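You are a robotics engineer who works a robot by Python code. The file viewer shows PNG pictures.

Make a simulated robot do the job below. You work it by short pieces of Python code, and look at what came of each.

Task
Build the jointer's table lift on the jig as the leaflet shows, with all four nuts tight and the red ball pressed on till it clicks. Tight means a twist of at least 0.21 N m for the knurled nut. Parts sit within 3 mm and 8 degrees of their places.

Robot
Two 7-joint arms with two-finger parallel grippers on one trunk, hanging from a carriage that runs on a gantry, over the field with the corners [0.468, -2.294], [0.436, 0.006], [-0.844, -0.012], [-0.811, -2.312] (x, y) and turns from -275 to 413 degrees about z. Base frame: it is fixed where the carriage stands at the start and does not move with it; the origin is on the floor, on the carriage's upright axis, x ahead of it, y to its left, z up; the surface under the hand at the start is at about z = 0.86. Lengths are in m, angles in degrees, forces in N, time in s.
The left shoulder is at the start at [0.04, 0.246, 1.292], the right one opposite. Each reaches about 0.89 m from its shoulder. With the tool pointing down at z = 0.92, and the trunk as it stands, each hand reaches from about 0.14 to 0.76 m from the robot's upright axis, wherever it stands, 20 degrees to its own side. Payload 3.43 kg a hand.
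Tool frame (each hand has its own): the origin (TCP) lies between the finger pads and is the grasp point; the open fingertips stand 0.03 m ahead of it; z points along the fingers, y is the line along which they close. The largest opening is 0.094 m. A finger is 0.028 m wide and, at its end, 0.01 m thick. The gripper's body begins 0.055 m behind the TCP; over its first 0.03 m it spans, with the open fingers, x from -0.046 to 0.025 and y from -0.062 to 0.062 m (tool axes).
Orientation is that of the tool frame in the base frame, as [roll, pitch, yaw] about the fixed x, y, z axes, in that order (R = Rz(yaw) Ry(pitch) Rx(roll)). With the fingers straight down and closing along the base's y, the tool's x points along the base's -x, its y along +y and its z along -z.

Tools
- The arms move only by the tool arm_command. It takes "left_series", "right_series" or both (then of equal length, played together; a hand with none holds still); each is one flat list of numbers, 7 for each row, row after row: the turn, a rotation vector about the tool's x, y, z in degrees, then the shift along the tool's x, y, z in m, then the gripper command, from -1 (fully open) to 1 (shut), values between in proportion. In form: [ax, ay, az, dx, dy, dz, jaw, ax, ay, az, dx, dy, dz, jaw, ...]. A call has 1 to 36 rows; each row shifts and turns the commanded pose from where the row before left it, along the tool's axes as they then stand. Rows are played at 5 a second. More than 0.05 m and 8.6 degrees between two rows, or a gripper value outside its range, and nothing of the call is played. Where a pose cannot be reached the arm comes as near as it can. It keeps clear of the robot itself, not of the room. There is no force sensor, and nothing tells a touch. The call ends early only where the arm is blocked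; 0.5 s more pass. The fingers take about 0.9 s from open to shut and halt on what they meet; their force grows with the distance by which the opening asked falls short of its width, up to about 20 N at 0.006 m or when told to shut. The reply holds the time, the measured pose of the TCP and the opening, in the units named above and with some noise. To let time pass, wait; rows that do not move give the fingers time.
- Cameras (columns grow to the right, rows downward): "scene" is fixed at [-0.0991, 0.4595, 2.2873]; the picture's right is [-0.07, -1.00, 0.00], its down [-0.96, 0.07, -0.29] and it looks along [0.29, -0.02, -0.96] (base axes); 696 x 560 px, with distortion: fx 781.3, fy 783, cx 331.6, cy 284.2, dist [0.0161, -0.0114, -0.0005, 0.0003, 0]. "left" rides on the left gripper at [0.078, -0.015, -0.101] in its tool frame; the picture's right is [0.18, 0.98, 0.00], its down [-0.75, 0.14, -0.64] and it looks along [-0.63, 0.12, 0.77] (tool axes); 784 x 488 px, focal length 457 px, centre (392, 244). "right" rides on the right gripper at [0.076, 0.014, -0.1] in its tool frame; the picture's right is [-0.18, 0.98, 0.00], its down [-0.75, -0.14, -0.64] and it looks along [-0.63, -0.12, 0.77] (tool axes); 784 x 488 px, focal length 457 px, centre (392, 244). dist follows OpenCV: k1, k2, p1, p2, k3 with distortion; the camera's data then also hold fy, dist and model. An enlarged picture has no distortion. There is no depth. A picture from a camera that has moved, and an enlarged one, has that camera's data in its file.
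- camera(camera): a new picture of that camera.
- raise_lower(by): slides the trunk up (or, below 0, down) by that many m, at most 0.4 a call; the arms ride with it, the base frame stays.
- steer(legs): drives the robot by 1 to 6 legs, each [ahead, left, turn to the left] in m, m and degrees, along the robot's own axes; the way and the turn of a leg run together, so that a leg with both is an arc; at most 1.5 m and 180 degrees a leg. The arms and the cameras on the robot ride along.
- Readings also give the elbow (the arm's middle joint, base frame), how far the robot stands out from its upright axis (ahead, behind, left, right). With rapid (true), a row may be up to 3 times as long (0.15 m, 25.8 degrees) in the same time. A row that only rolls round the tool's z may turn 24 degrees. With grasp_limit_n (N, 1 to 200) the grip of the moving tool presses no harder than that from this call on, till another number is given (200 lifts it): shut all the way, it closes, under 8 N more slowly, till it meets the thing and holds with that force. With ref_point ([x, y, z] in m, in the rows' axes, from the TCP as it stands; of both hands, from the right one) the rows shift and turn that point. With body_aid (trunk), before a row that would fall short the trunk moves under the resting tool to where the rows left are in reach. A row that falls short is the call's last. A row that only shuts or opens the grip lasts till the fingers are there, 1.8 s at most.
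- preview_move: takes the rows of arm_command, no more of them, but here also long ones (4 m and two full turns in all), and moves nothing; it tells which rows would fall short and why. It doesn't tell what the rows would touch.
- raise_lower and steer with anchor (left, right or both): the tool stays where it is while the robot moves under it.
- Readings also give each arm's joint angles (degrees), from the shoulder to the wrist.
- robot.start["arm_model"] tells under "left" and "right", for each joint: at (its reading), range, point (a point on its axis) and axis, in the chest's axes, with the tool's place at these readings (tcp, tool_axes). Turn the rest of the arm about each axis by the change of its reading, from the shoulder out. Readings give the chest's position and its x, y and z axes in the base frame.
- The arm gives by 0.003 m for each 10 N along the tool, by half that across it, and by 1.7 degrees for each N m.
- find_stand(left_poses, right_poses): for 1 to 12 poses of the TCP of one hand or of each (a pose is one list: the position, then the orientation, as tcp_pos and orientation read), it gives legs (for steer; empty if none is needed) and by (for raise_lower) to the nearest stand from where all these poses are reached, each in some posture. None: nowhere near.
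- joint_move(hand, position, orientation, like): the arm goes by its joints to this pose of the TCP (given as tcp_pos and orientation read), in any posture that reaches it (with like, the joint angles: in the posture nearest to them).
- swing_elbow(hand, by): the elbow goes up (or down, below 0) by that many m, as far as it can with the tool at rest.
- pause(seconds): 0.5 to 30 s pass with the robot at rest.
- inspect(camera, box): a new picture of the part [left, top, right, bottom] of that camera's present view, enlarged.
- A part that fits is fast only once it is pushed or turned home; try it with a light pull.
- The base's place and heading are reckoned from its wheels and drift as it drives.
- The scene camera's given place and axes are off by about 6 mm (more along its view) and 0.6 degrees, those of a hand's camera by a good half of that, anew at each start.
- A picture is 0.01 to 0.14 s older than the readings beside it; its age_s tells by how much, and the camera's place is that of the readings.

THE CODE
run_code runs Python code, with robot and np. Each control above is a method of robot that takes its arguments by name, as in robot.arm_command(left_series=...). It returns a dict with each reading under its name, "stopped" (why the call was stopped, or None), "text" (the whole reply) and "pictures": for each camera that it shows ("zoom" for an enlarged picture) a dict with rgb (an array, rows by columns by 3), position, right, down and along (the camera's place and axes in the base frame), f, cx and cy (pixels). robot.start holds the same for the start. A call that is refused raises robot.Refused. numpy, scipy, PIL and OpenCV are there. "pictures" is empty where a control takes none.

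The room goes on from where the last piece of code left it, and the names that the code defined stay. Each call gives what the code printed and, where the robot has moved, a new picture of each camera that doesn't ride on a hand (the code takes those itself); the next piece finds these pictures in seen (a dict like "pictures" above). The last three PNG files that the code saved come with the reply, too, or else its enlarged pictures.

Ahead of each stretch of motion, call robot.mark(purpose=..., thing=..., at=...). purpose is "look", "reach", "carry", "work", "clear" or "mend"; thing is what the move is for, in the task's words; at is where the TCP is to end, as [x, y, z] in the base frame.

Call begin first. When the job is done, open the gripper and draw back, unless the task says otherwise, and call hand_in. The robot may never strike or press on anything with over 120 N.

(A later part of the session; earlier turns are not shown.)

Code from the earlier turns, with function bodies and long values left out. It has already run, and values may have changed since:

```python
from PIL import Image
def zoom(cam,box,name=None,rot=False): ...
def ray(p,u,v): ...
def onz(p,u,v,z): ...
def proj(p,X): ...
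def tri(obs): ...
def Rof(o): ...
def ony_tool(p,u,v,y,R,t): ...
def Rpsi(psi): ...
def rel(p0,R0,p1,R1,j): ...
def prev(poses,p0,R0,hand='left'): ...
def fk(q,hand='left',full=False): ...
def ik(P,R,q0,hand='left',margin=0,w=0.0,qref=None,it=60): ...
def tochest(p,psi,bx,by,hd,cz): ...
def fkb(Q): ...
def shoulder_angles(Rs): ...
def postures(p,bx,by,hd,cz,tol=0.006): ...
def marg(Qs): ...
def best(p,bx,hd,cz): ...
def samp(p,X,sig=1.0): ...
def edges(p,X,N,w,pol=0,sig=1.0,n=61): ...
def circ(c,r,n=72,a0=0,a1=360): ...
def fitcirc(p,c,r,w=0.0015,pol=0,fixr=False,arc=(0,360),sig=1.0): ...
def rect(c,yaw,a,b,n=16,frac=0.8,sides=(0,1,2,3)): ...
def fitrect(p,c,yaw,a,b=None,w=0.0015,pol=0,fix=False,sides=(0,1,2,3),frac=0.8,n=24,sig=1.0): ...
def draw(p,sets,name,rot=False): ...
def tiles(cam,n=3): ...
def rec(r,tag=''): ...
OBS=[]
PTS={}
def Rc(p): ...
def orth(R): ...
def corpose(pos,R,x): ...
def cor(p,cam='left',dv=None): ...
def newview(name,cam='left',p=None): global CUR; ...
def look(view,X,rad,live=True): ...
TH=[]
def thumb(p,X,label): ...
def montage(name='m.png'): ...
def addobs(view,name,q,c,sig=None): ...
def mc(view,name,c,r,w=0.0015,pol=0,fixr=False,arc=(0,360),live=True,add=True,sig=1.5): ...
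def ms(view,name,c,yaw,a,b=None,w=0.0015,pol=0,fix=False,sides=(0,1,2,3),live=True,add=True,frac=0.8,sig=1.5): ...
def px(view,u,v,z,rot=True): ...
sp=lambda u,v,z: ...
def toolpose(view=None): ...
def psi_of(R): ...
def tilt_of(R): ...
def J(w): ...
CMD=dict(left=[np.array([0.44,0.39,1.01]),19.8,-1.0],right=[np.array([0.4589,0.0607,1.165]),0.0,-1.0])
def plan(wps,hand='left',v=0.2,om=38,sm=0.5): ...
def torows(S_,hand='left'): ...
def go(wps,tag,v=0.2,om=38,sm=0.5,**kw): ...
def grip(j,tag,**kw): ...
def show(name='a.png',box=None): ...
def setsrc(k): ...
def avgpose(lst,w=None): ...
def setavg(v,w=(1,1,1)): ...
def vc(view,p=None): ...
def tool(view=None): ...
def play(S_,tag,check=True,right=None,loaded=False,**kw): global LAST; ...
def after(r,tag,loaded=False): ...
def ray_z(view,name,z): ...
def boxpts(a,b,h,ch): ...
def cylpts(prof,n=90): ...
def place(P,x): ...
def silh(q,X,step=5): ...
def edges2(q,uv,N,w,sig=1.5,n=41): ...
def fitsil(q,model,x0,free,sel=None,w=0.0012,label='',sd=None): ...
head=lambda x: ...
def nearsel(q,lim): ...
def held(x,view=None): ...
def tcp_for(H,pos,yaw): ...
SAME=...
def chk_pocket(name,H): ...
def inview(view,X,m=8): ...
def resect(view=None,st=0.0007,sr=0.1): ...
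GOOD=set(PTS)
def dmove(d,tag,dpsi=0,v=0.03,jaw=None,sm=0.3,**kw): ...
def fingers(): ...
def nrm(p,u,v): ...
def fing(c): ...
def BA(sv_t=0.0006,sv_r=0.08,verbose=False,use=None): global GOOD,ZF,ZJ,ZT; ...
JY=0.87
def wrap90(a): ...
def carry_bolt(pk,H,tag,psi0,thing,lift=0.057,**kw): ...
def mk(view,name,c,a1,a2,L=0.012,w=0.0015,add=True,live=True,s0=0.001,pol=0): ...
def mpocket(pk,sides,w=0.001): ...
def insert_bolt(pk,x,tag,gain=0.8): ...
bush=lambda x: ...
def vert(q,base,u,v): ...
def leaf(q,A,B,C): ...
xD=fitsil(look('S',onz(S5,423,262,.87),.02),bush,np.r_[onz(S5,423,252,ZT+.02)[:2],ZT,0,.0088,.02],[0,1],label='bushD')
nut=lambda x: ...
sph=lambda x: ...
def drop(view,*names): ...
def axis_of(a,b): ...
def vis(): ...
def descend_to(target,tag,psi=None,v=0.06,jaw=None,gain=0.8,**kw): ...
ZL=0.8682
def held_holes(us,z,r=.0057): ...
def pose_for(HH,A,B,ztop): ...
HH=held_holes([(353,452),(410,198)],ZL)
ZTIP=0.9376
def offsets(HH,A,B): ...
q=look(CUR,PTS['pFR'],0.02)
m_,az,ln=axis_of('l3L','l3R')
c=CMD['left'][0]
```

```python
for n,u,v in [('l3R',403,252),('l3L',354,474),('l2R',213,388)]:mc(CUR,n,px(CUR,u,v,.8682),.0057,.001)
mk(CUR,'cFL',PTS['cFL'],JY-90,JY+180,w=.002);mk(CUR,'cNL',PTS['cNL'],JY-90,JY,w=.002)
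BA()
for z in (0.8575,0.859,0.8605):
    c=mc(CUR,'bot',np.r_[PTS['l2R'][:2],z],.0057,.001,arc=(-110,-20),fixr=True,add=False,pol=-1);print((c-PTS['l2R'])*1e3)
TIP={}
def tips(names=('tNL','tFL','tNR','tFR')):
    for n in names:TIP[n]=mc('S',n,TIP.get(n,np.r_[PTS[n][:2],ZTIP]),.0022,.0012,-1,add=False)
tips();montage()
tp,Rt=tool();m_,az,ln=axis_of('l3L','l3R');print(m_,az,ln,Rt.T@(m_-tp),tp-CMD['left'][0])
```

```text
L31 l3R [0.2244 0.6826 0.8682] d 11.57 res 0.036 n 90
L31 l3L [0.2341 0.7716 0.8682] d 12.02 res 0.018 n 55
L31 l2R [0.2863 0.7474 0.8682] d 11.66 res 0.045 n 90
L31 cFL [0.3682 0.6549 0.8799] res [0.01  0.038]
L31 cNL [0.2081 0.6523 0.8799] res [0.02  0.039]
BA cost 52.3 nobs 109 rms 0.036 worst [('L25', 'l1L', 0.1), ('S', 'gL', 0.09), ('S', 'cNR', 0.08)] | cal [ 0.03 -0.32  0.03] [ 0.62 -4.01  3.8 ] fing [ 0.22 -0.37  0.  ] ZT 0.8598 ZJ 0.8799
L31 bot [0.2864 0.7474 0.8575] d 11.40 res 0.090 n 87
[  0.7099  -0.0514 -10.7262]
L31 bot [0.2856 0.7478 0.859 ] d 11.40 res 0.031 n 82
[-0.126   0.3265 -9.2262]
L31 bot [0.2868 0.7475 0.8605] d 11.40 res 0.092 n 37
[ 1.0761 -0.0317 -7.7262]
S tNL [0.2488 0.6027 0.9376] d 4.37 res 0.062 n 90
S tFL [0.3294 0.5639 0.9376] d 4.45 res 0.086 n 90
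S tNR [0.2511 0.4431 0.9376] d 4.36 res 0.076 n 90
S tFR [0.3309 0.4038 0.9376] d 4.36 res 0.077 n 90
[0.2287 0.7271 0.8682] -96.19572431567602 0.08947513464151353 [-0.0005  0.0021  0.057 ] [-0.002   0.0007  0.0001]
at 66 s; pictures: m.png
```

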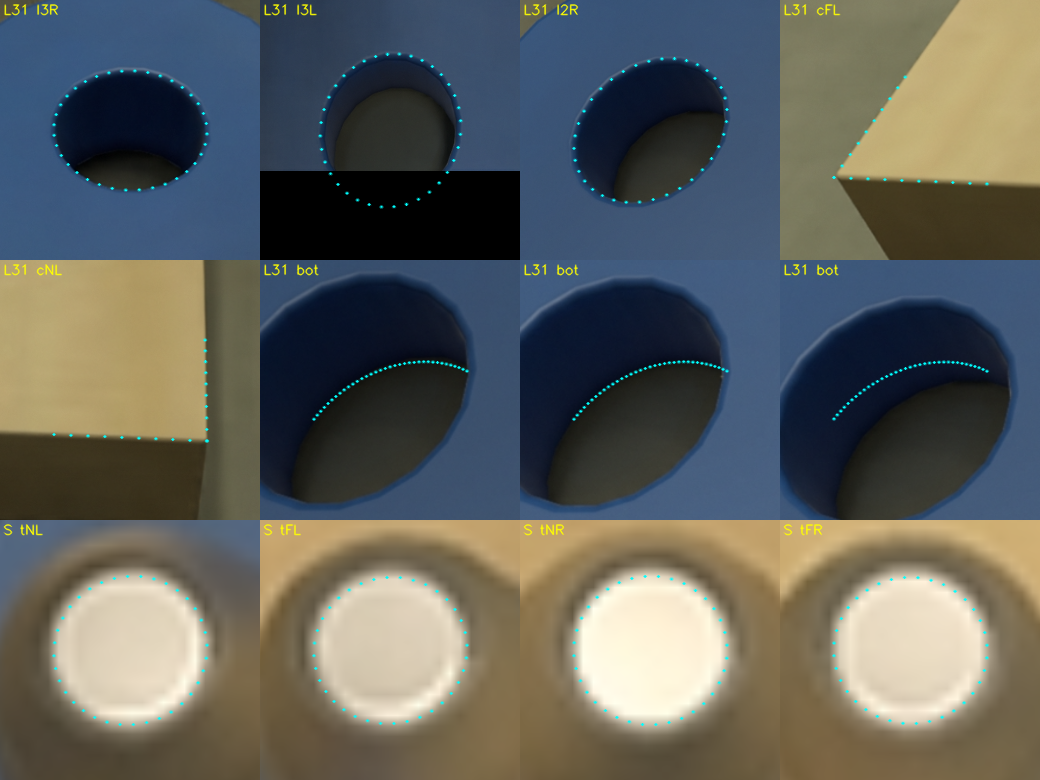

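```python
ZTB=0.8584
descend_to(np.r_[m_[:2],0.8903],'L32',az)
grip(1,'L33');setavg(CUR,(1,1,0.5));show('a.png');vis()
mc(CUR,'l2R',PTS['l2R'],.0057);resect()
HH=held_holes([(353,452),(410,198)],ZL);montage()
```

```text
L32 t=67.2 w=45.6 cmd [0.2303 0.7265 0.8903] -96.2 | err cam [ 0.2 -1.8 -0.1] rd [-1.  -0.3  0.4] dpsi 0.20 tilt [0.22 0.01] q [ 53  99 -88  79 -56  12 -22] cz 1.2933
L33 t=68.3 w=29.7 cmd [0.2303 0.7265 0.8903] -96.2 | err cam [ 0.3  0.6 -0.6] rd [-0.6 -0.5  0.3] dpsi 0.14 tilt [ 0.03 -0.02] q [ 53  98 -88  79 -56  12 -22] cz 1.2932
{'l1R': [8, 242], 'l2R': [188, 343], 'l3L': [360, 447], 'l3R': [415, 196], 'pNL': [370, 55], 'pFL': [226, 12], 'cFL': [62, 107], 'cNL': [461, 123]}
L33 l2R [0.286  0.747  0.8682] d 11.61 res 0.043 n 90
resect L33 {'l2R': 0.1} shift [-0.17  0.29 -0.23] rot [ 0.02 -0.01 -0.01] | tool-cmd [-0.32  0.33 -0.38] dpsi 0.12 tilt [ 0.01 -0.  ]
L33 h0 [0.2346 0.7712 0.8682] d 11.63 res 0.037 n 84
L33 h1 [0.2251 0.6826 0.8682] d 11.50 res 0.035 n 90
held [array([ 0.0445, -0.0001,  0.0217]), array([-0.0446, -0.0002,  0.0217])] len 89.09
at 68 s; pictures: scene, a.png, m.png
```

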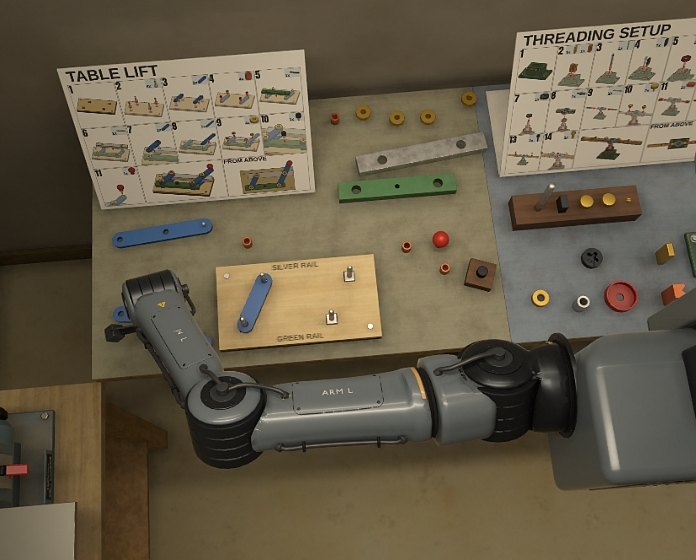

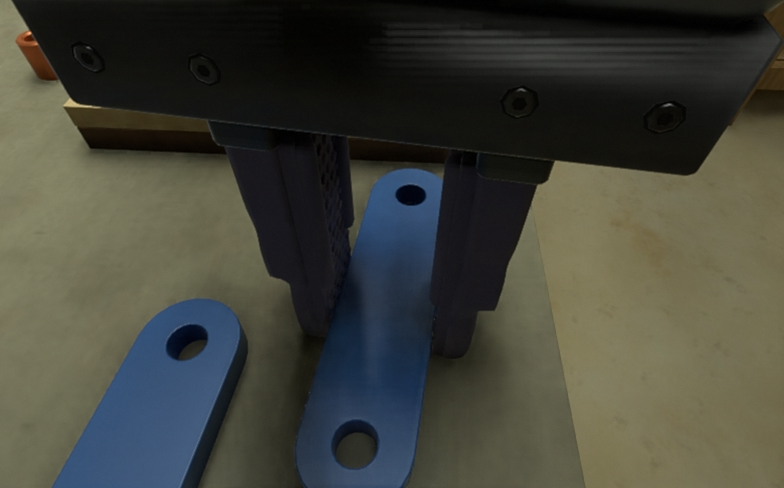

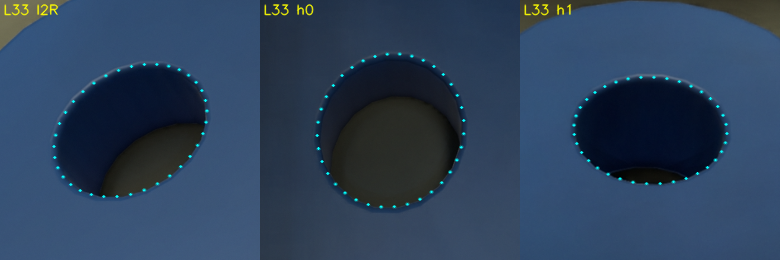

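```python
p_,ps=pose_for(HH,TIP['tNR'],TIP['tFR'],ZTIP+0.010+0.005);print(p_,ps)
robot.mark(purpose='carry',thing='second short blue link',at=[p_[0],p_[1],0.916])
c=CMD['left'][0]
go([(c+[0,0,0.05],None,None,0.11),(c+[0.003,-0.015,0.1],CMD['left'][1]+6,None,0.15),(p_+[0,0,0.015],ps,None),(p_,None,None,0.05)],'L34');setavg(CUR,(1,1,0.5));show('a.png');vis()
```

```text
[0.2911 0.4236 0.9743] -26.22229806511993
L34 t=72.1 w=29.7 cmd [0.2911 0.4236 0.9743] -26.2 | err cam [-0.1  1.5  0.7] rd [ 0.5  0.3 -0. ] dpsi 0.26 tilt [ 0.22 -0.13] q [ 54  92 -66 131 -81  -6 103] cz 1.2904
{'gL': [373, 103], 'gC': [473, 87], 'gR': [564, 72], 'sR': [574, 22], 'sL': [420, 55], 'pFR': [406, 303], 'pFL': [48, 392], 'cFR': [469, 224], 'tNR': [361, 460], 'tFR': [412, 224]}
at 72 s; pictures: scene, a.png
```

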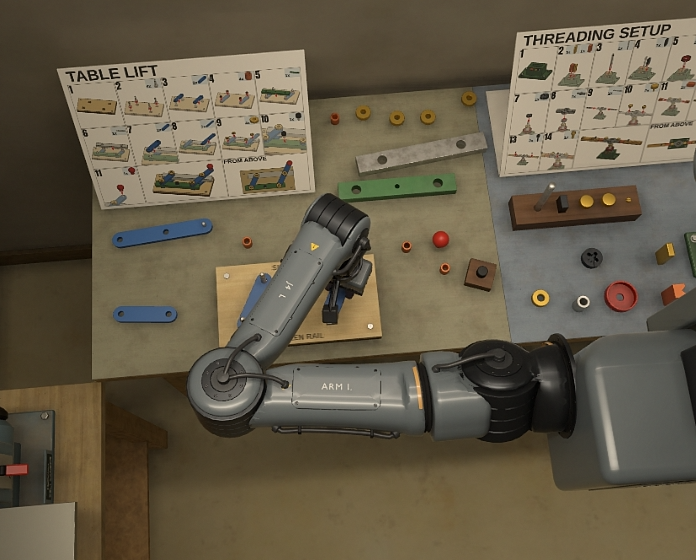

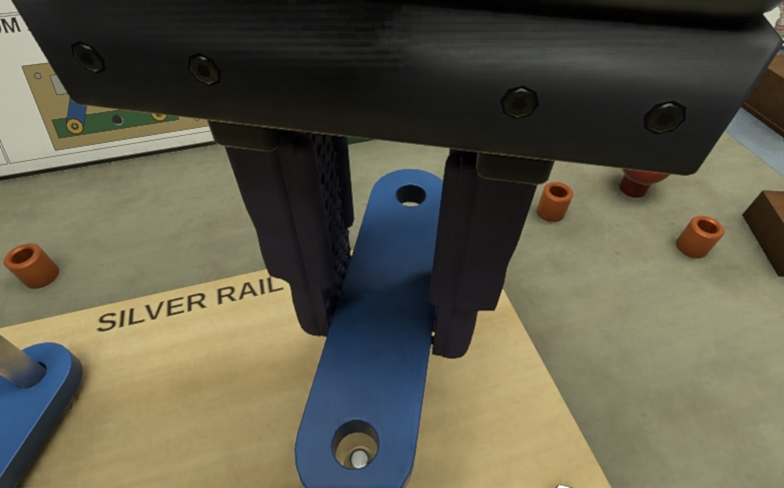

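```python
def mbush(view,name,c,w=0.0015,live=True,free=(0,1,4,5),sel=None):
    q=look(view,np.r_[c[:2],ZTB+.01],.02,live);x=fitsil(q,bush,np.r_[c[:2],ZTB,0,.0088,.0205],free,sel,label=view+' '+name,w=w);addobs(view,name,q,np.r_[x[:2],ZTB+x[5]/2],1.5e-4);return x
SAME.append(('uA','uB','uC','uD'))
for n,u,v in [('uA',555,202),('uB',700,237),('uC',31,266)]:
    x=mbush(CUR,n,px(CUR,u,v,ZTB+.01));mbush('S',n,x)
mc(CUR,'tNR',px(CUR,359,458,ZTIP),.0022,.0008,-1)
BA();print([PTS[n] for n in('uA','uB','uC')]);montage()
d,dp,zt=offsets(HH,TIP['tNR'],TIP['tFR'])
assert np.linalg.norm(d)<0.003
def lower_link(d,dp,zt,zseat,tag,gain=0.8):
    c=CMD['left'][0];d=d*gain
    go([(c+d+[0,0,-0.004],CMD['left'][1]+dp,None,0.02),(c+d+[0,0,min(-0.005,max(-0.02,(zseat-zt)*0.7))],None,None,0.03),(c+d+[0,0,zseat+0.0003-zt],None,None,0.05)],tag,sm=0.4,loaded=True)
lower_link(d,dp,zt,0.8941,'L35');show('a.png');offsets(HH,TIP['tNR'],TIP['tFR'])
```

```text
L34 uA [0.3845 0.2907 0.8584 0.     0.0088 0.02  ] res 0.024 n 147
S uA [0.3853 0.2895 0.8584 0.     0.0089 0.02  ] res 0.064 n 40
L34 uB [0.3357 0.2226 0.8584 0.     0.0088 0.02  ] res 0.032 n 168
S uB [0.3354 0.2216 0.8584 0.     0.0083 0.0224] res 0.064 n 35
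L34 uC [0.4157 0.5935 0.8584 0.     0.0088 0.0199] res 0.032 n 184
S uC [0.4167 0.5944 0.8584 0.     0.0089 0.0192] res 0.047 n 38
L34 tNR [0.2514 0.4434 0.9376] d 4.24 res 0.018 n 90
BA cost 56.6 nobs 117 rms 0.048 worst [('S', 'uA', 0.25), ('S', 'uB', 0.24), ('S', 'gL', 0.1)] | cal [ 0.02 -0.32  0.03] [ 0.59 -4.03  3.8 ] fing [ 0.23 -0.38  0.  ] ZT 0.8599 ZJ 0.8800
[array([0.3856, 0.2894, 0.8669]), array([0.3364, 0.2211, 0.867 ]), array([0.4171, 0.5944, 0.8669])]
offs A [ 0.03 -0.31] B [-0.27 -0.54] dpsi -0.22 z 0.9527 0.953
L35 t=74.5 w=29.7 cmd [0.291  0.4232 0.9159] -26.4 | err cam [ 0.5 -0.   0.8] rd [ 1.1 -0.8  1.8] dpsi 0.42 tilt [ 0.14 -0.04] q [ 48  89 -70 126 -72 -14  99] cz 1.2904
offs A [-0.64  0.88] B [-0.93  0.68] dpsi -0.20 z 0.8954 0.8956
at 74 s; pictures: scene, m.png, a.png
```

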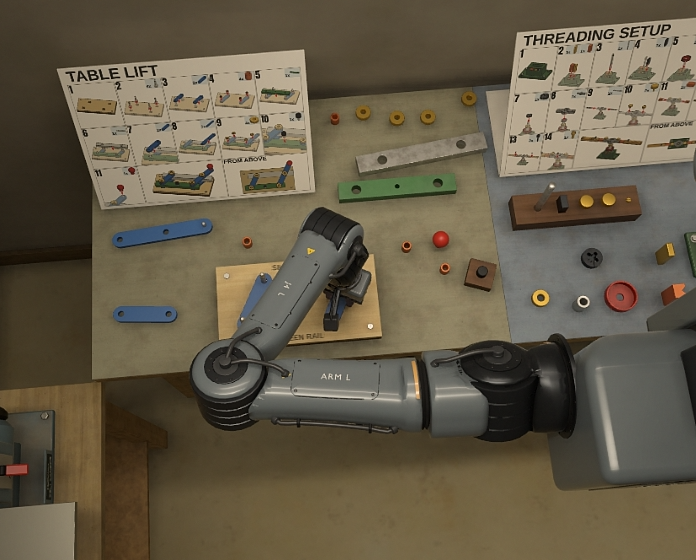

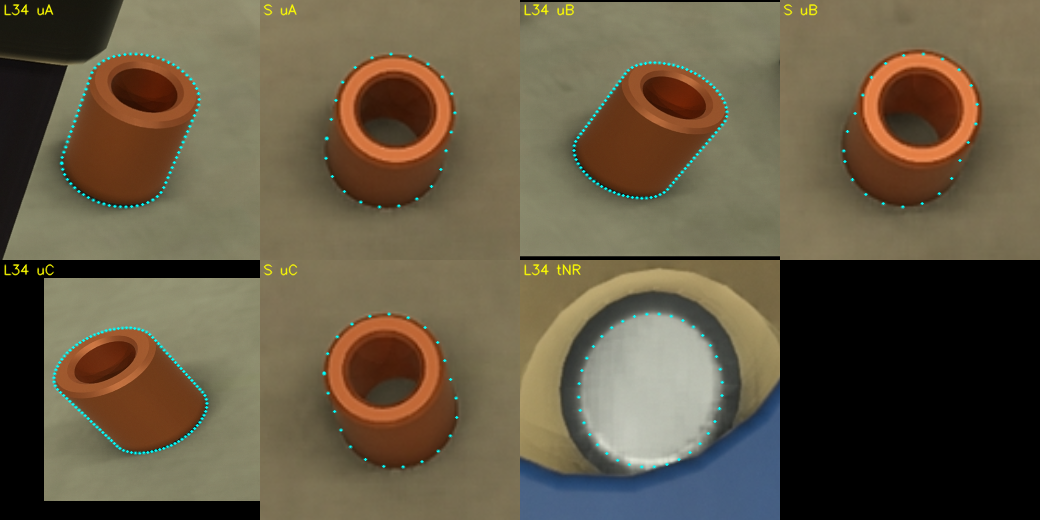

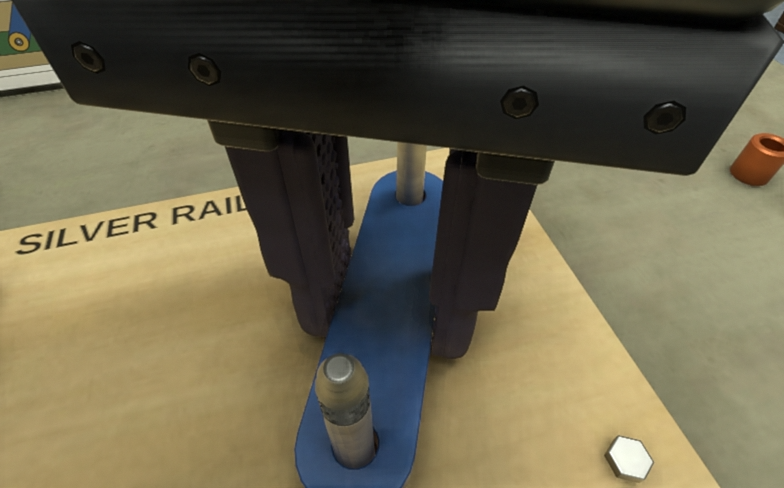

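```python
drop('S','uA','uB','uC')
for n in('uA','uB','uC'):
    c=mc('S',n,np.r_[PTS[n][:2],ZTB+.02],.0062,.0008,1,add=False);PTS[n]=np.r_[c[:2],ZTB+.01];GOOD.add(n)
PTS['uD']=np.r_[mc('S','uD',np.r_[xD[:2],ZTB+.02],.0062,.001,1,add=False)[:2],ZTB+.01]
SAME.pop();OBS[:]=[o for o in OBS if o[1][0]!='u']
S9=vc('S',zoom('scene',[400,215,516,308],'b.png'))
robot.mark(purpose='clear',thing='second short blue link',at=(CMD['left'][0]+[0,0,.07]).tolist())
grip(J(0.044),'L36',loaded=True)
c=CMD['left'][0];g_=np.r_[PTS['uA'][:2],0.8915]
robot.mark(purpose='reach',thing='first orange bush',at=g_.tolist())
go([(np.r_[c[:2],0.982],None,None,0.13),(np.r_[g_[:2],0.975]+[-0.012,0.018,0],None,J(0.034)),(np.r_[g_[:2],0.925],None,None,0.13)],'L37')
setavg(CUR,(1,1,0.5));show('a.png');vis();montage()
```

```text
S uA [0.3851 0.2895 0.8784] d 12.16 res 0.070 n 89
S uB [0.336  0.2213 0.8784] d 12.19 res 0.058 n 89
S uC [0.4165 0.5943 0.8784] d 12.24 res 0.072 n 88
S uD [0.6669 0.4071 0.8784] d 11.06 res 0.101 n 86
L36 t=75.2 w=43.7 cmd [0.291  0.4232 0.9159] -26.4 | err cam [ 1.1 -0.1 -0.1] rd [ 1.2 -0.7  1.7] dpsi 0.08 tilt [0.16 0.16] q [ 48  89 -70 126 -72 -14  99] cz 1.2904
L37 t=78.5 w=34.4 cmd [0.3851 0.2895 0.925 ] -26.4 | err cam [ 0.9 -0.5  0.8] rd [ 0.5 -1.4 -0.1] dpsi 0.08 tilt [0.11 0.25] q [  93   58 -113  119  -71   -9  124] cz 1.2889
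{'gL': [144, 163], 'gC': [309, 133], 'gR': [455, 108], 'sR': [488, 30], 'sL': [252, 82], 'cFR': [191, 424], 'uA': [387, 349], 'uB': [629, 429], 'uD': [117, 38]}
at 78 s; pictures: scene, b.png, a.png, m.png
```

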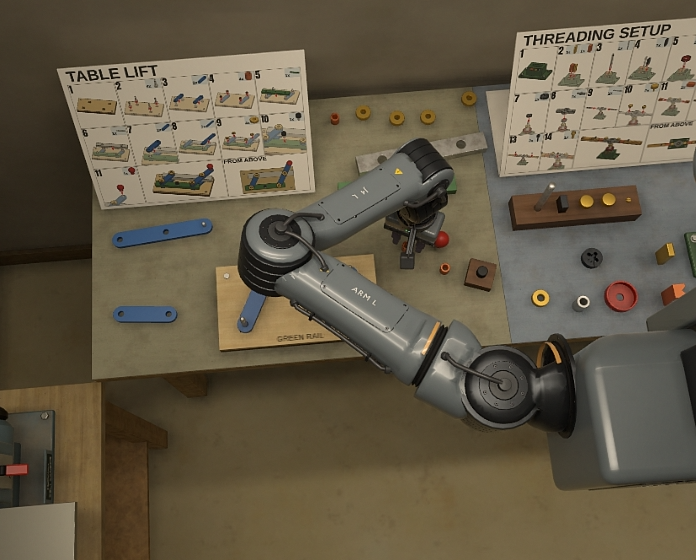

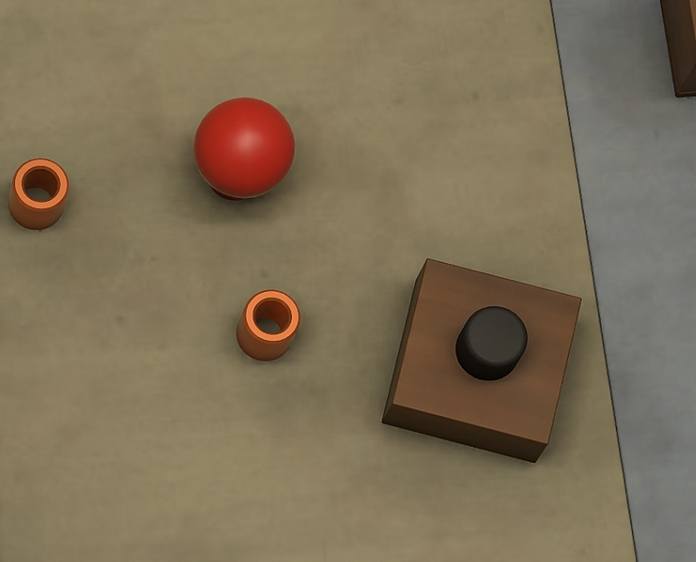

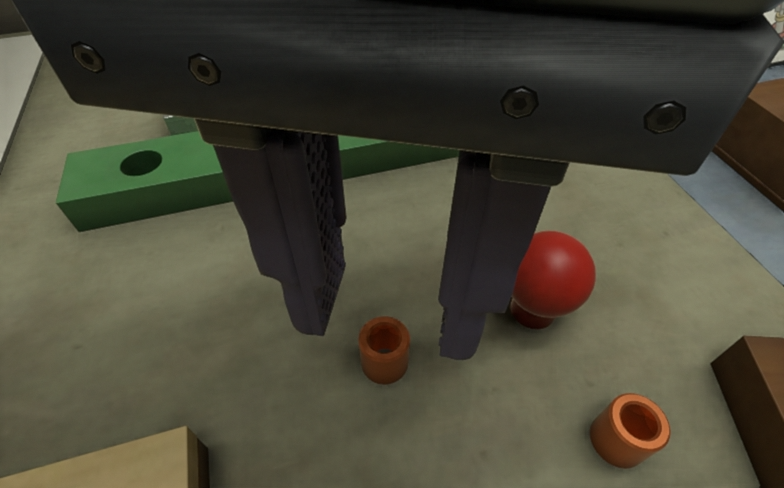

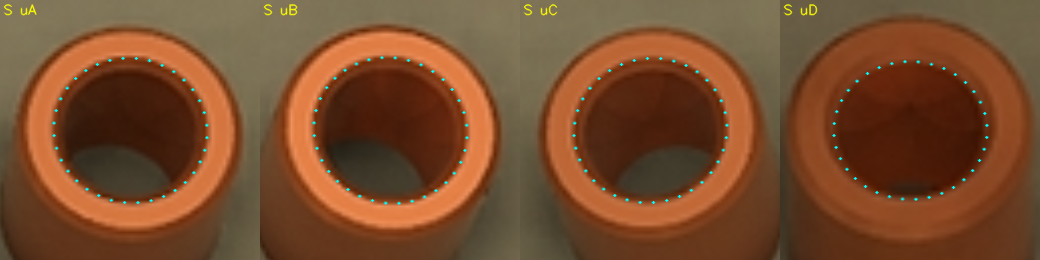

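```python
mk(CUR,'cFR',PTS['cFR'],JY+90,JY+180,w=.002);mc(CUR,'gL',PTS['gL'],.0097);resect()
def fbush(c,z=None,w=.0015,sel=None,label='bush',free=(0,1)):
    z=ZTB if z is None else z
    return fitsil(look(CUR,np.r_[c[:2],z+.01],.02),bush,np.r_[c[:2],z,0,.0088,.02],list(free),sel,label=label,w=w)
xa=fbush(PTS['uA']);xb=fbush(PTS['uB'])
# ball from two cameras
xs=fitsil(S9,sph,np.r_[onz(S9,245,147,.886),0,.016],[0,1,4],label='S ball',w=.002)
qb=look(CUR,xs[:3],.03);xl=fitsil(qb,sph,np.r_[px(CUR,552,275,.886),0,.016],[0,1,4],lambda Y,x:(Y-x[:3])@tool()[1][:,1]<0.008,label='ball',w=.002)
BALL,_=tri([(S9,*proj(S9,xs[:3])),(qb,*proj(qb,xl[:3]))]);print('ball',BALL,_)
b=onz(S9,383,423,ZTB);t_=vert(S9,b,394,403);print('block',b,t_,[onz(S9,u,v,t_[2]) for u,v in[(427,260),(581,298),(548,443)]])
montage()
descend_to(np.r_[xa[:2],0.8915],'L38')
grip(1,'L39');setavg(CUR,(1,1,0.5));show('a.png');vis()
```

```text
L37 cFR [0.3719 0.3561 0.88  ] res [0.018 0.015]
L37 gL [0.5073 0.378  0.878 ] d 19.23 res 0.029 n 90
resect L37 {'cFR': 0.4, 'gL': 0.2} shift [ 0.27 -0.93 -0.41] rot [-0.01 -0.03 -0.05] | tool-cmd [ 0.81 -1.78 -0.1 ] dpsi 0.09 tilt [0.08 0.15]
bush [0.3849 0.2897 0.8584 0.     0.0088 0.02  ] res 0.127 n 171
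bush [0.3358 0.2214 0.8584 0.     0.0088 0.02  ] res 0.084 n 182
S ball [0.3903 0.2251 0.886  0.     0.0154] res 0.083 n 56
ball [0.3893 0.2262 0.886  0.     0.0157] res 0.057 n 111
ball [0.3911 0.2246 0.8832] [np.float64(0.00015863177547574645), np.float64(0.0001586317754756328)]
block [0.3043 0.1869 0.8584] [0.3043 0.1869 0.8806] [array([0.3504, 0.1709, 0.8806]), array([0.3344, 0.1242, 0.8806]), array([0.2879, 0.1406, 0.8806])]
L38 t=79.8 w=34.4 cmd [0.3843 0.2911 0.8915] -26.4 | err cam [0.5 2.2 0.2] rd [ 0.4  1.1 -0.1] dpsi 0.04 tilt [0.13 0.22] q [  88   57 -114  116  -68  -12  121] cz 1.2889
L39 t=80.6 w=16.9 cmd [0.3843 0.2911 0.8915] -26.4 | err cam [0.3 2.4 0.1] rd [ 0.2  1.3 -0.2] dpsi 0.04 tilt [0.13 0.22] q [  88   57 -114  116  -68  -12  121] cz 1.2889
{'gL': [120, 98], 'gC': [307, 70], 'gR': [468, 45], 'sL': [244, 21], 'cFR': [161, 369], 'uA': [397, 292], 'uB': [688, 379]}
at 81 s; pictures: scene, m.png, a.png
```

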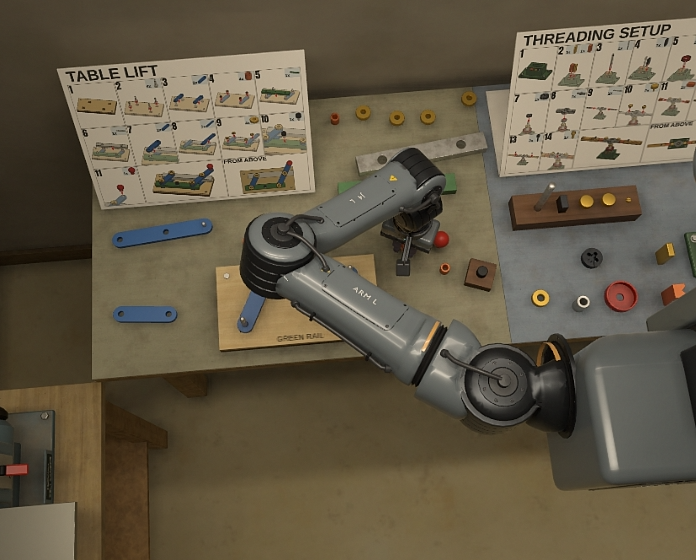

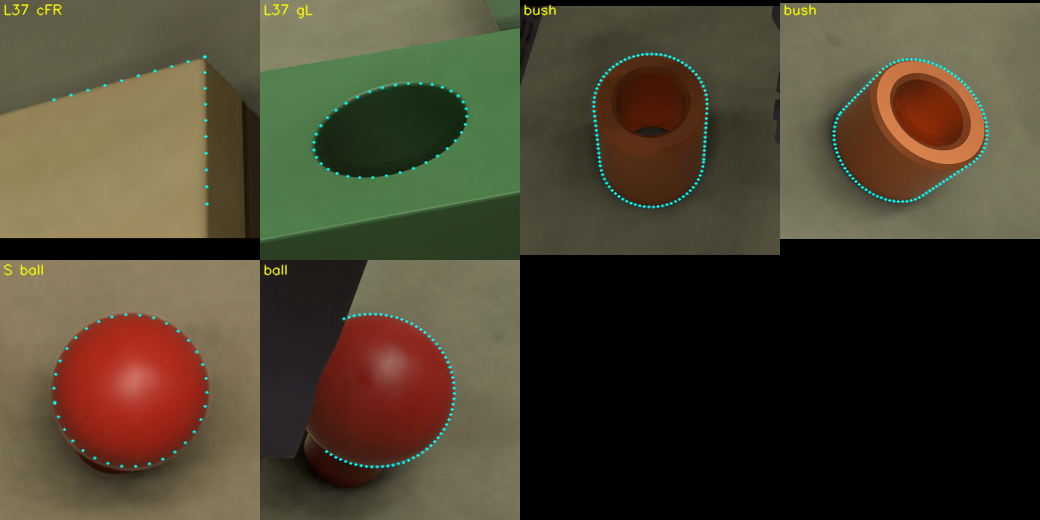

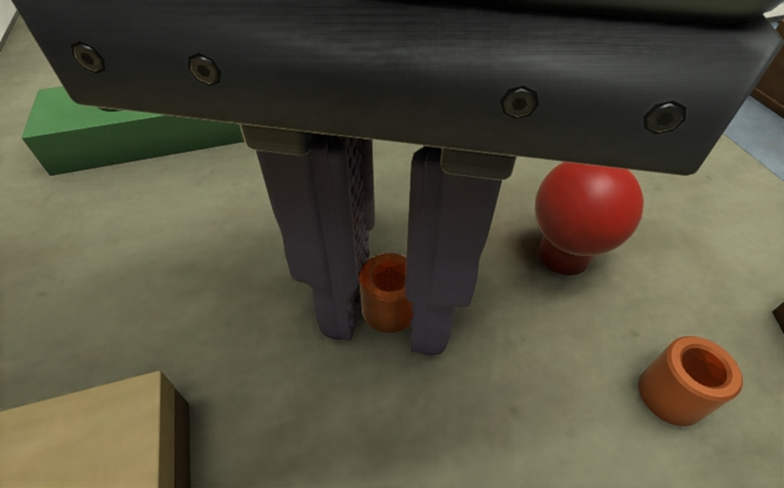

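```python
def held_bush(guess):
    tp,Rt=tool();c=tp+Rt@np.array([(Rt.T@(np.r_[guess[:2],ZTB]-tp))[0],0,0])
    x=fbush(c,sel=lambda Y,x:abs((Y-x[:3])@Rt[:,1]-0.001)<0.0055,w=.0012);HB=Rt.T@(x[:3]-tp);print('held',HB*1e3);return HB
mk(CUR,'cFR',PTS['cFR'],JY+90,JY+180,w=.002);resect()
HB=held_bush(xa);HB[1]=0;montage()
def carry_round(HB,tn,psi,tag,thing,zend,via=None,gap=0.005,zc=0.99):
    p_=np.r_[TIP[tn][:2],ZTIP+gap]-Rpsi(psi)@HB;c=CMD['left'][0]
    robot.mark(purpose='carry',thing=thing,at=[p_[0],p_[1],zend+HB[2]])
    go((via or [(c+[0,0,0.04],None,None,0.11),(np.r_[c[:2]+(p_-c)[:2]*0.25,zc],CMD['left'][1]*.75+psi*.25,None,0.17)])+[(np.r_[p_[:2],zc],psi,None),(p_,None,None,0.05)],tag)
    setavg(CUR,(1,1,0.5));show('a.png');vis()
carry_round(HB,'tNR',-26.4,'L40','first orange bush',0.8943)
```

```text
L39 cFR [0.3717 0.355  0.88  ] res [0.015 0.012]
resect L39 {'cFR': 0.1} shift [ 0.19 -0.15  0.06] rot [-0.01 -0.01  0.  ] | tool-cmd [0.42 1.29 0.02] dpsi 0.02 tilt [0.12 0.17]
bush [0.3854 0.2917 0.8584 0.     0.0088 0.02  ] res 0.063 n 42
held [-0.9147 -0.4742 33.1197]
PREVIEW: left hand would fall short: row 8, 9, 10 (row 8: joint 5 at its end (1 is at the shoulder); short by 0.008 m and 0.0 degrees; another posture of the arm reaches the last pose; with body_aid the robot looks for a place from which the rows are in reach)
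Traceback (most recent call last):
  File "code65", line 12, in <module>
    carry_round(HB,'tNR',-26.4,'L40','first orange bush',0.8943)
    ~~~~~~~~~~~^^^^^^^^^^^^^^^^^^^^^^^^^^^^^^^^^^^^^^^^^^^^^^^^^
  File "code65", line 10, in carry_round
    go((via or [(c+[0,0,0.04],None,None,0.11),(np.r_[c[:2]+(p_-c)[:2]*0.25,zc],CMD['left'][1]*.75+psi*.25,None,0.17)])+[(np.r_[p_[:2],zc],psi,None),(p_,None,None,0.05)],tag)
    ~~^^^^^^^^^^^^^^^^^^^^^^^^^^^^^^^^^^^^^^^^^^^^^^^^^^^^^^^^^^^^^^^^^^^^^^^^^^^^^^^^^^^^^^^^^^^^^^^^^^^^^^^^^^^^^^^^^^^^^^^^^^^^^^^^^^^^^^^^^^^^^^^^^^^^^^^^^^^^^^^^^^^^^^^
  File "code19", line 50, in go
    def go(wps,tag,v=0.2,om=38,sm=0.5,**kw): return play(plan(wps,'left',v,om,sm),tag,**kw)
                                                    ~~~~^^^^^^^^^^^^^^^^^^^^^^^^^^^^^^^^^^^
  File "code23", line 25, in play
    if 'every row is in reach' not in t: print('PREVIEW:',t);raise RuntimeError('not in reach')
                                                             ^^^^^^^^^^^^^^^^^^^^^^^^^^^^^^^^^^
RuntimeError: not in reach
at 81 s; pictures: scene, m.png
```

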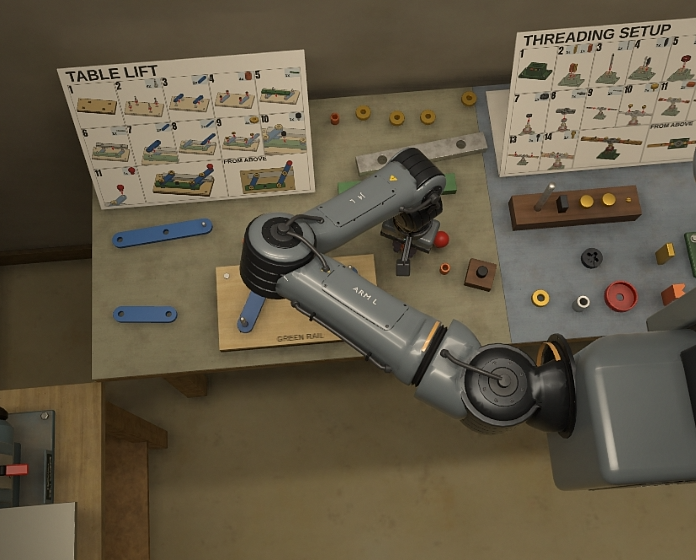

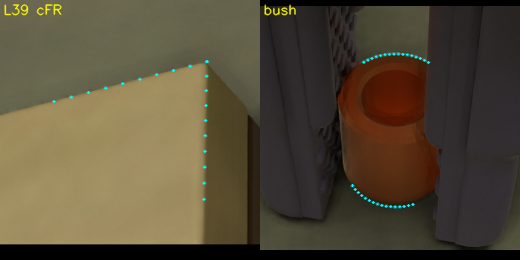

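```python
def trunk(by,tag):
    global LAST
    r=robot.raise_lower(by=by);LAST=r
    for h in CMD:CMD[h][0]=CMD[h][0]+[0,0,by]
    after(r,tag);print(r['stopped'],r['right_tcp_pos'])
robot.mark(purpose='carry',thing='first orange bush',at=[0.251,0.443,0.927])
trunk(0.03,'L39b')
c=CMD['left'][0]
carry_round(HB,'tNR',-26.4,'L40','first orange bush',0.8943,via=[(c+[-0.03,0.025,0.068],None,None,0.17)])
```

```text
L39b t=81.7 w=16.9 cmd [0.3843 0.2911 0.9215] -26.4 | err cam [ 0.1  1.1 -0.9] rd [-1.1  0.6 -0.7] dpsi 0.02 tilt [0.21 0.18] q [  89   57 -115  116  -67  -12  121] cz 1.3211
None [0.3784, -0.248, 1.1936]
L40 t=84.1 w=16.9 cmd [0.2503 0.4435 0.9757] -26.4 | err cam [-2.3  2.   0.7] rd [-1.   1.8  1.7] dpsi 0.03 tilt [0.1  0.23] q [  94  100 -111  132  -78  -12   95] cz 1.3212
{'gL': [384, 72], 'gC': [475, 58], 'gR': [559, 44], 'sL': [426, 30], 'pFR': [419, 234], 'pNR': [392, 386], 'pFL': [113, 304], 'tFL': [48, 225], 'cFR': [473, 171], 'cNR': [625, 414], 'tNR': [392, 316], 'tFR': [426, 152], 'uA': [551, 155], 'uB': [681, 183], 'uC': [85, 210]}
at 84 s; pictures: scene, a.png
```

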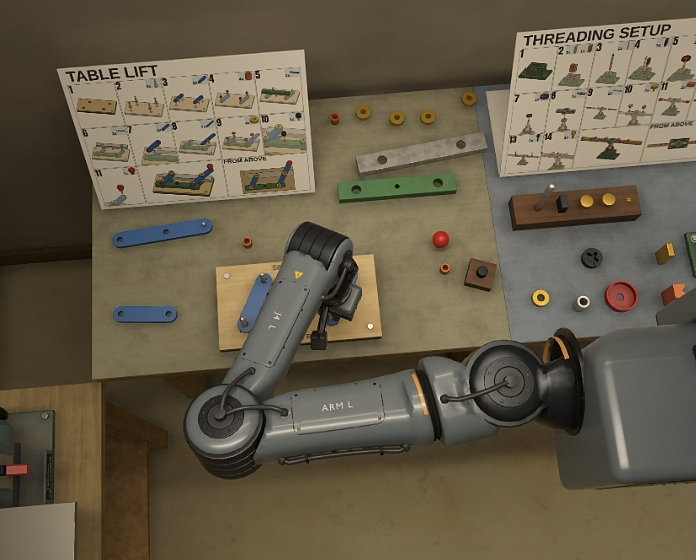

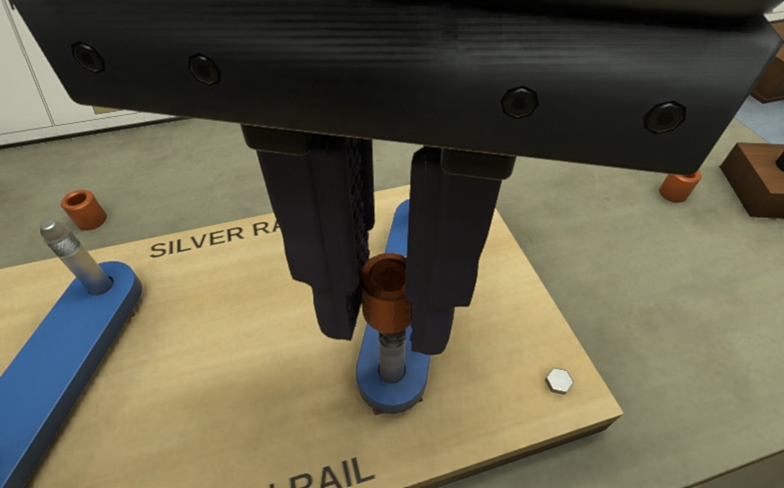

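```python
OBS[:]=[o for o in OBS if o[1][0]!='t']
SAME[:]=[g_ for g_ in SAME if 'tFL' not in g_]
COR=dict(cFL=(JY-90,JY+180),cFR=(JY+90,JY+180),cNR=(JY+90,JY),cNL=(JY-90,JY))
def lm(*names,w=0.002):
    for n in names:
        if n[0]=='c':mk(CUR,n,PTS[n],*COR[n],w=w)
        elif n[0]=='t':
            PTS[n]=TIP[n].copy();GOOD.add(n);mc(CUR,n,mc(CUR,n,PTS[n],.00255,0.0012,0,fixr=True,add=False),.00255,0.0005,0,fixr=True);TH.pop(-2)
            OBS[-1]=OBS[-1][:3]+(OBS[-1][3]*2,)
        elif n[0]=='u':
            x=fbush(PTS[n],w=w,label=n);addobs(CUR,n,vc(CUR),np.r_[x[:2],ZTB+.01],2e-4);GOOD.add(n)
        else:mc(CUR,n,PTS[n],{'g':.0097,'s':.0097,'l':.0057}[n[0]] if n!='gC' else .0047,w)
    resect()
def shank(tn,z0,z1):
    "sideways offset of a bolt's shank from its expected place"
    P=TIP[tn];q=look(CUR,np.r_[P[:2],(z0+z1)/2],.015);d=P-q['position'];n=np.array([-d[1],d[0],0]);n/=np.linalg.norm(n);out=[];XX=[]
    for sg in(-1,1):
        X=np.c_[np.tile(P[:2],(20,1)),np.linspace(z0,z1,20)]+sg*0.005*n;s,g=edges(q,X,np.tile(sg*n,(20,1)),.0015,0,1.5);out.append(sg*np.median(s));XX.append(X+sg*np.median(s)*n)
    thumb(q,np.vstack(XX),'shank');print('shank side offs',np.round(np.array(out)*1e3,2));return n*np.mean(out)
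def off_round(HB,tn):
    tp,Rt=tool();b=tp+Rt@HB;d=TIP[tn]-b;print('offset',np.round(d*1e3,2));return np.r_[d[:2],0],b[2]
def lower_round(d,zb,zseat,tag,gain=0.85,v=0.05,**kw):
    c=CMD['left'][0];d=d*gain
    go([(c+d+[0,0,-0.004],None,None,0.02),(c+d+[0,0,max(-0.018,(zseat-zb)*0.7)],None,None,0.03),(c+d+[0,0,zseat-zb],None,None,v)],tag,sm=0.4,loaded=True,**kw)
    tp,Rt=tool();print('bottom at',tp+Rt@HB)
lm('cNR','tFL','uC');e=shank('tNR',.9,.912);montage()
d,zb=off_round(HB,'tNR');assert np.linalg.norm(d)<0.0035
```

```text
L40 cNR [0.2123 0.3529 0.88  ] res [0.007 0.005]
L40 tFL [0.3299 0.5641 0.9376] d 5.10 res 0.166 n 73
L40 tFL [0.3299 0.5641 0.9376] d 5.10 res 0.037 n 54
uC [0.4161 0.5941 0.8584 0.     0.0088 0.02  ] res 0.052 n 160
resect L40 {'cNR': 0.2, 'tFL': 1.9, 'uC': 0.4} shift [-0.5  -0.27  0.19] rot [-0.06  0.04  0.03] | tool-cmd [-1.68  1.32  1.23] dpsi 0.03 tilt [0.16 0.21]
shank side offs [-0.19 -0.18]
offset [ 1.59 -1.45 -6.23]
at 84 s; pictures: m.png
```

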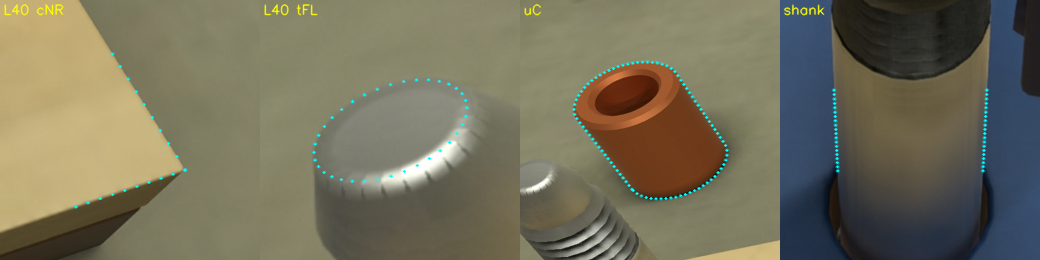

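```python
lower_round(d,zb,0.8948,'L41',gain=0.8);show('a.png');vis()
```

```text
L41 t=86.0 w=16.9 cmd [0.2516 0.4423 0.9267] -26.4 | err cam [-0.6  2.7  0.6] rd [-1.9  2.1  0.9] dpsi 0.02 tilt [0.03 0.15] q [  88   96 -116  127  -67  -17   92] cz 1.3213
bottom at [0.2512 0.4444 0.8943]
{'gL': [383, 10], 'pFR': [424, 168], 'pNR': [393, 333], 'pFL': [56, 242], 'cFR': [486, 105], 'cNR': [684, 366], 'tNR': [393, 220], 'tFR': [434, 51], 'uA': [573, 93], 'uB': [723, 120], 'uC': [36, 147]}
at 86 s; pictures: scene, a.png
```

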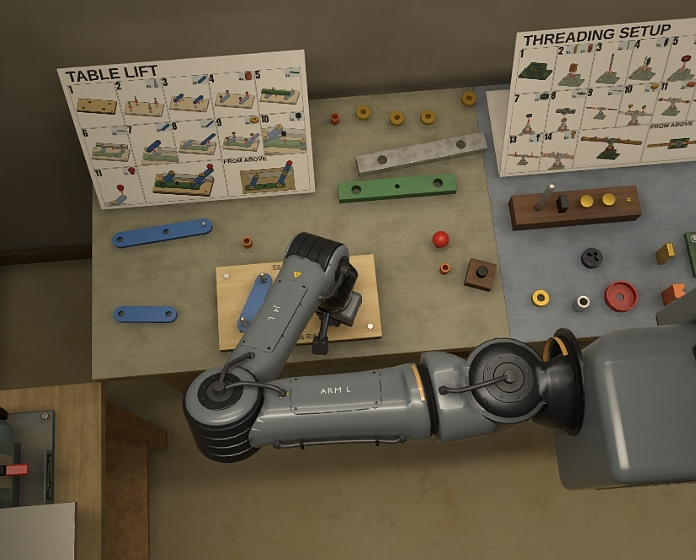

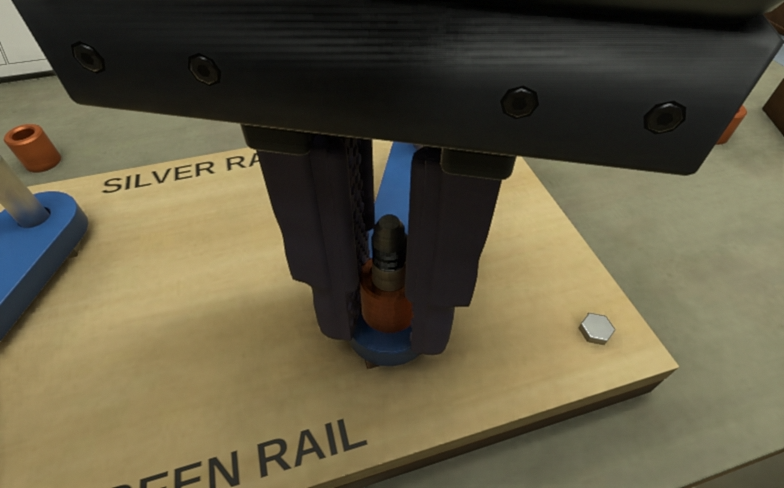

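```python
def release_and_reach(thing0,thing1,g_,psi,w0,w1,tagA,tagB,zl=0.982,zh=0.925,extra=None):
    c=CMD['left'][0]
    robot.mark(purpose='clear',thing=thing0,at=[c[0],c[1],zl])
    grip(J(w0),tagA,loaded=True)
    if extra:extra()
    robot.mark(purpose='reach',thing=thing1,at=list(map(float,g_)))
    d=(c-g_)[:2];d=d/np.linalg.norm(d)*0.02
    go([(np.r_[c[:2],zl],None,None,0.13),(np.r_[g_[:2]+d,zl-0.005],psi,J(w1)),(np.r_[g_[:2],zh],None,None,0.13)],tagB)
    setavg(CUR,(1,1,0.5));show('a.png');vis()
def chk_bush(tn):
    def f():
        show('b.png',[290,180,500,380]);lm('cNR') if inview(CUR,PTS['cNR']) else None
        x=fitsil(look(CUR,np.r_[TIP[tn][:2],.904],.02),bush,np.r_[TIP[tn][:2],.8945,0,.0088,.02],[0,1,2],lambda Y,x:Y[:,2]<x[2]+0.016,label='seated',w=.0012)
    return f
release_and_reach('first orange bush','second orange bush',np.r_[PTS['uB'][:2],.8915],-26.4,.034,.032,'L42','L43',extra=chk_bush('tNR'))
lm('uB',w=.003);montage()
```

```text
L42 t=86.8 w=33.9 cmd [0.2516 0.4423 0.9267] -26.4 | err cam [-1.   2.7 -0.1] rd [-0.9  0.3  0. ] dpsi -0.03 tilt [0.08 0.16] q [  88   96 -116  127  -67  -17   92] cz 1.3211
L42 cNR [0.2113 0.3532 0.88  ] res [0.008 0.008]
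resect L42 {'cNR': 0.2} shift [ 0.54 -0.21  0.3 ] rot [-0.04  0.   -0.02] | tool-cmd [-0.32  1.24  0.29] dpsi -0.01 tilt [0.11 0.14]
seated [0.249  0.4436 0.8992 0.     0.0088 0.02  ] res 0.025 n 102
L43 t=89.5 w=32.1 cmd [0.336  0.2213 0.925 ] -26.4 | err cam [1.4 1.9 0.5] rd [ 0.9  0.7 -0.2] dpsi 0.16 tilt [-0.09  0.12] q [  88   48 -115  126  -69  -16  138] cz 1.3191
{'gL': [14, 125], 'gC': [175, 100], 'gR': [318, 78], 'sR': [375, 10], 'sL': [137, 55], 'uA': [197, 284], 'uB': [392, 349], 'uD': [27, 17]}
uB [0.336  0.2216 0.8584 0.     0.0088 0.02  ] res 0.090 n 170
resect L43 {'uB': 0.0} shift [ 0.01 -0.25  0.04] rot [-0.01 -0.01 -0.  ] | tool-cmd [0.92 0.76 0.18] dpsi 0.12 tilt [-0.07  0.08]
at 90 s; pictures: scene, b.png, a.png, m.png
```

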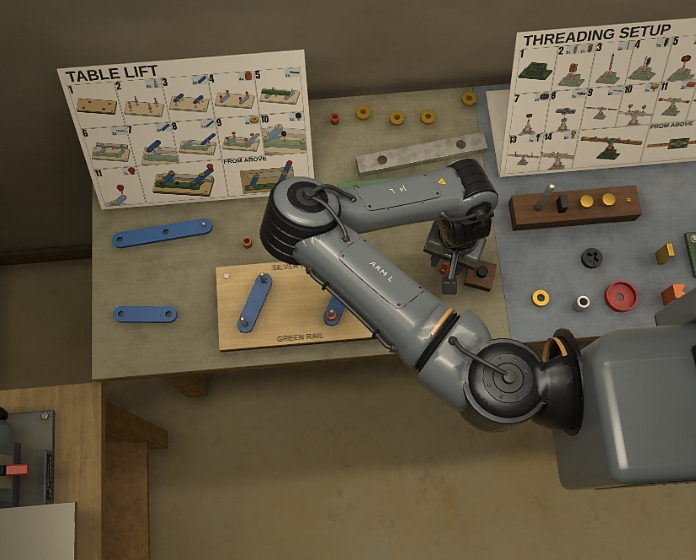

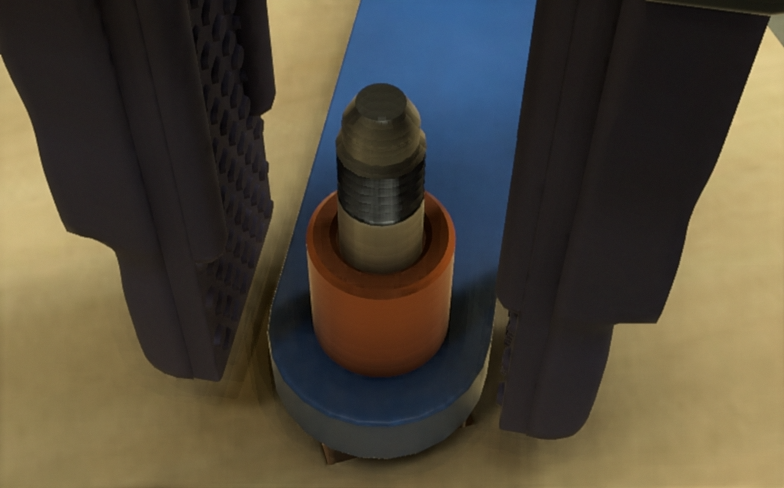

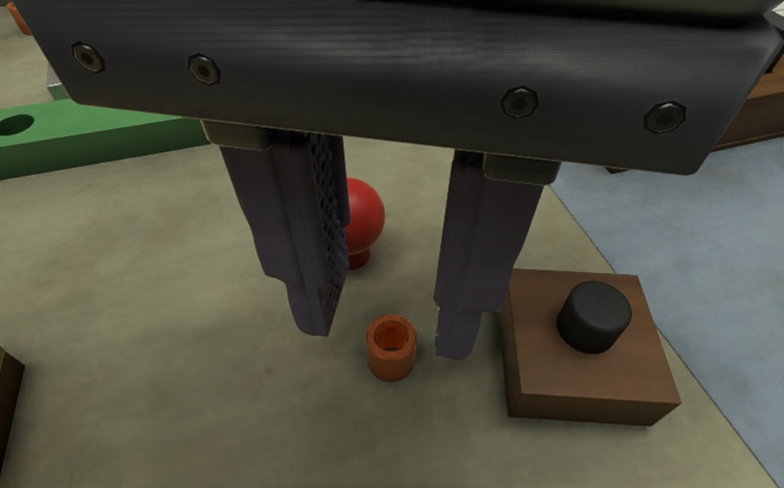

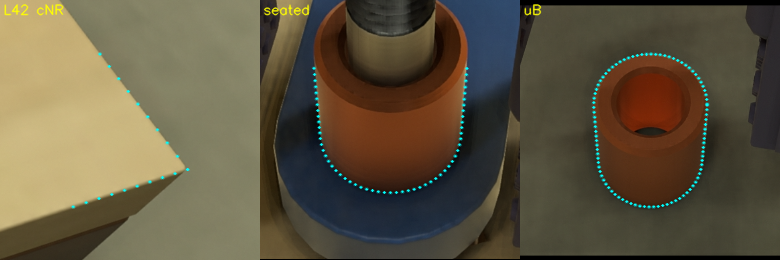

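```python
knob=lambda x:place(cylpts([(x[4],0),(x[4],x[5]-.002),(x[4]-.0006,x[5]-.0006),(x[4]-.002,x[5])]),x)
c=px(CUR,590,330,.8806);qk=look(CUR,c+[0,0,.008],.022);xk=fitsil(qk,knob,np.r_[c[:2],.8806,0,.01,.015],[0,1,4,5],label='pin',w=.003)
xk2=fitsil(S9,knob,xk,[0,1],label='S pin',w=.002);show('b.png',[490,250,700,440])
xb=ray_z(CUR,'uB',ZTB+.01)
descend_to(np.r_[xb[:2],0.8915],'L44')
grip(1,'L45');setavg(CUR,(1,1,0.5))
HB=held_bush(xb);HB[1]=0
carry_round(HB,'tFR',-26.4,'L46','second orange bush',0.8943);montage()
```

```text
pin [0.3192 0.1558 0.8806 0.     0.0099 0.016 ] res 0.032 n 170
S pin [0.3194 0.1556 0.8806 0.     0.0099 0.016 ] res 0.089 n 46
L44 t=90.8 w=32.1 cmd [0.3353 0.2207 0.8915] -26.4 | err cam [ 1.   2.6 -0.4] rd [1.2 1.9 0.4] dpsi 0.12 tilt [-0.02  0.11] q [  84   47 -117  122  -65  -19  135] cz 1.3191
L45 t=91.6 w=16.7 cmd [0.3353 0.2207 0.8915] -26.4 | err cam [ 1.1  2.6 -0.5] rd [1.2 1.9 0.3] dpsi 0.12 tilt [-0.02  0.11] q [  84   47 -117  122  -65  -19  135] cz 1.3191
bush [0.3364 0.2222 0.8584 0.     0.0088 0.02  ] res 0.056 n 56
held [-0.3001 -0.1894 33.0246]
L46 t=94.2 w=16.7 cmd [0.3306 0.4039 0.9756] -26.4 | err cam [-0.6  3.4  0.6] rd [-0.6  2.8  0.5] dpsi 0.12 tilt [-0.09  0.03] q [  98   82 -114  124  -76   -8  104] cz 1.3197
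{'gL': [361, 138], 'gC': [469, 119], 'gR': [567, 101], 'sR': [577, 43], 'sL': [412, 81], 'pFR': [393, 386], 'cFR': [464, 286], 'tFR': [395, 318], 'uA': [559, 254], 'uB': [720, 296], 'uD': [287, 47]}
at 94 s; pictures: scene, b.png, a.png, m.png
```

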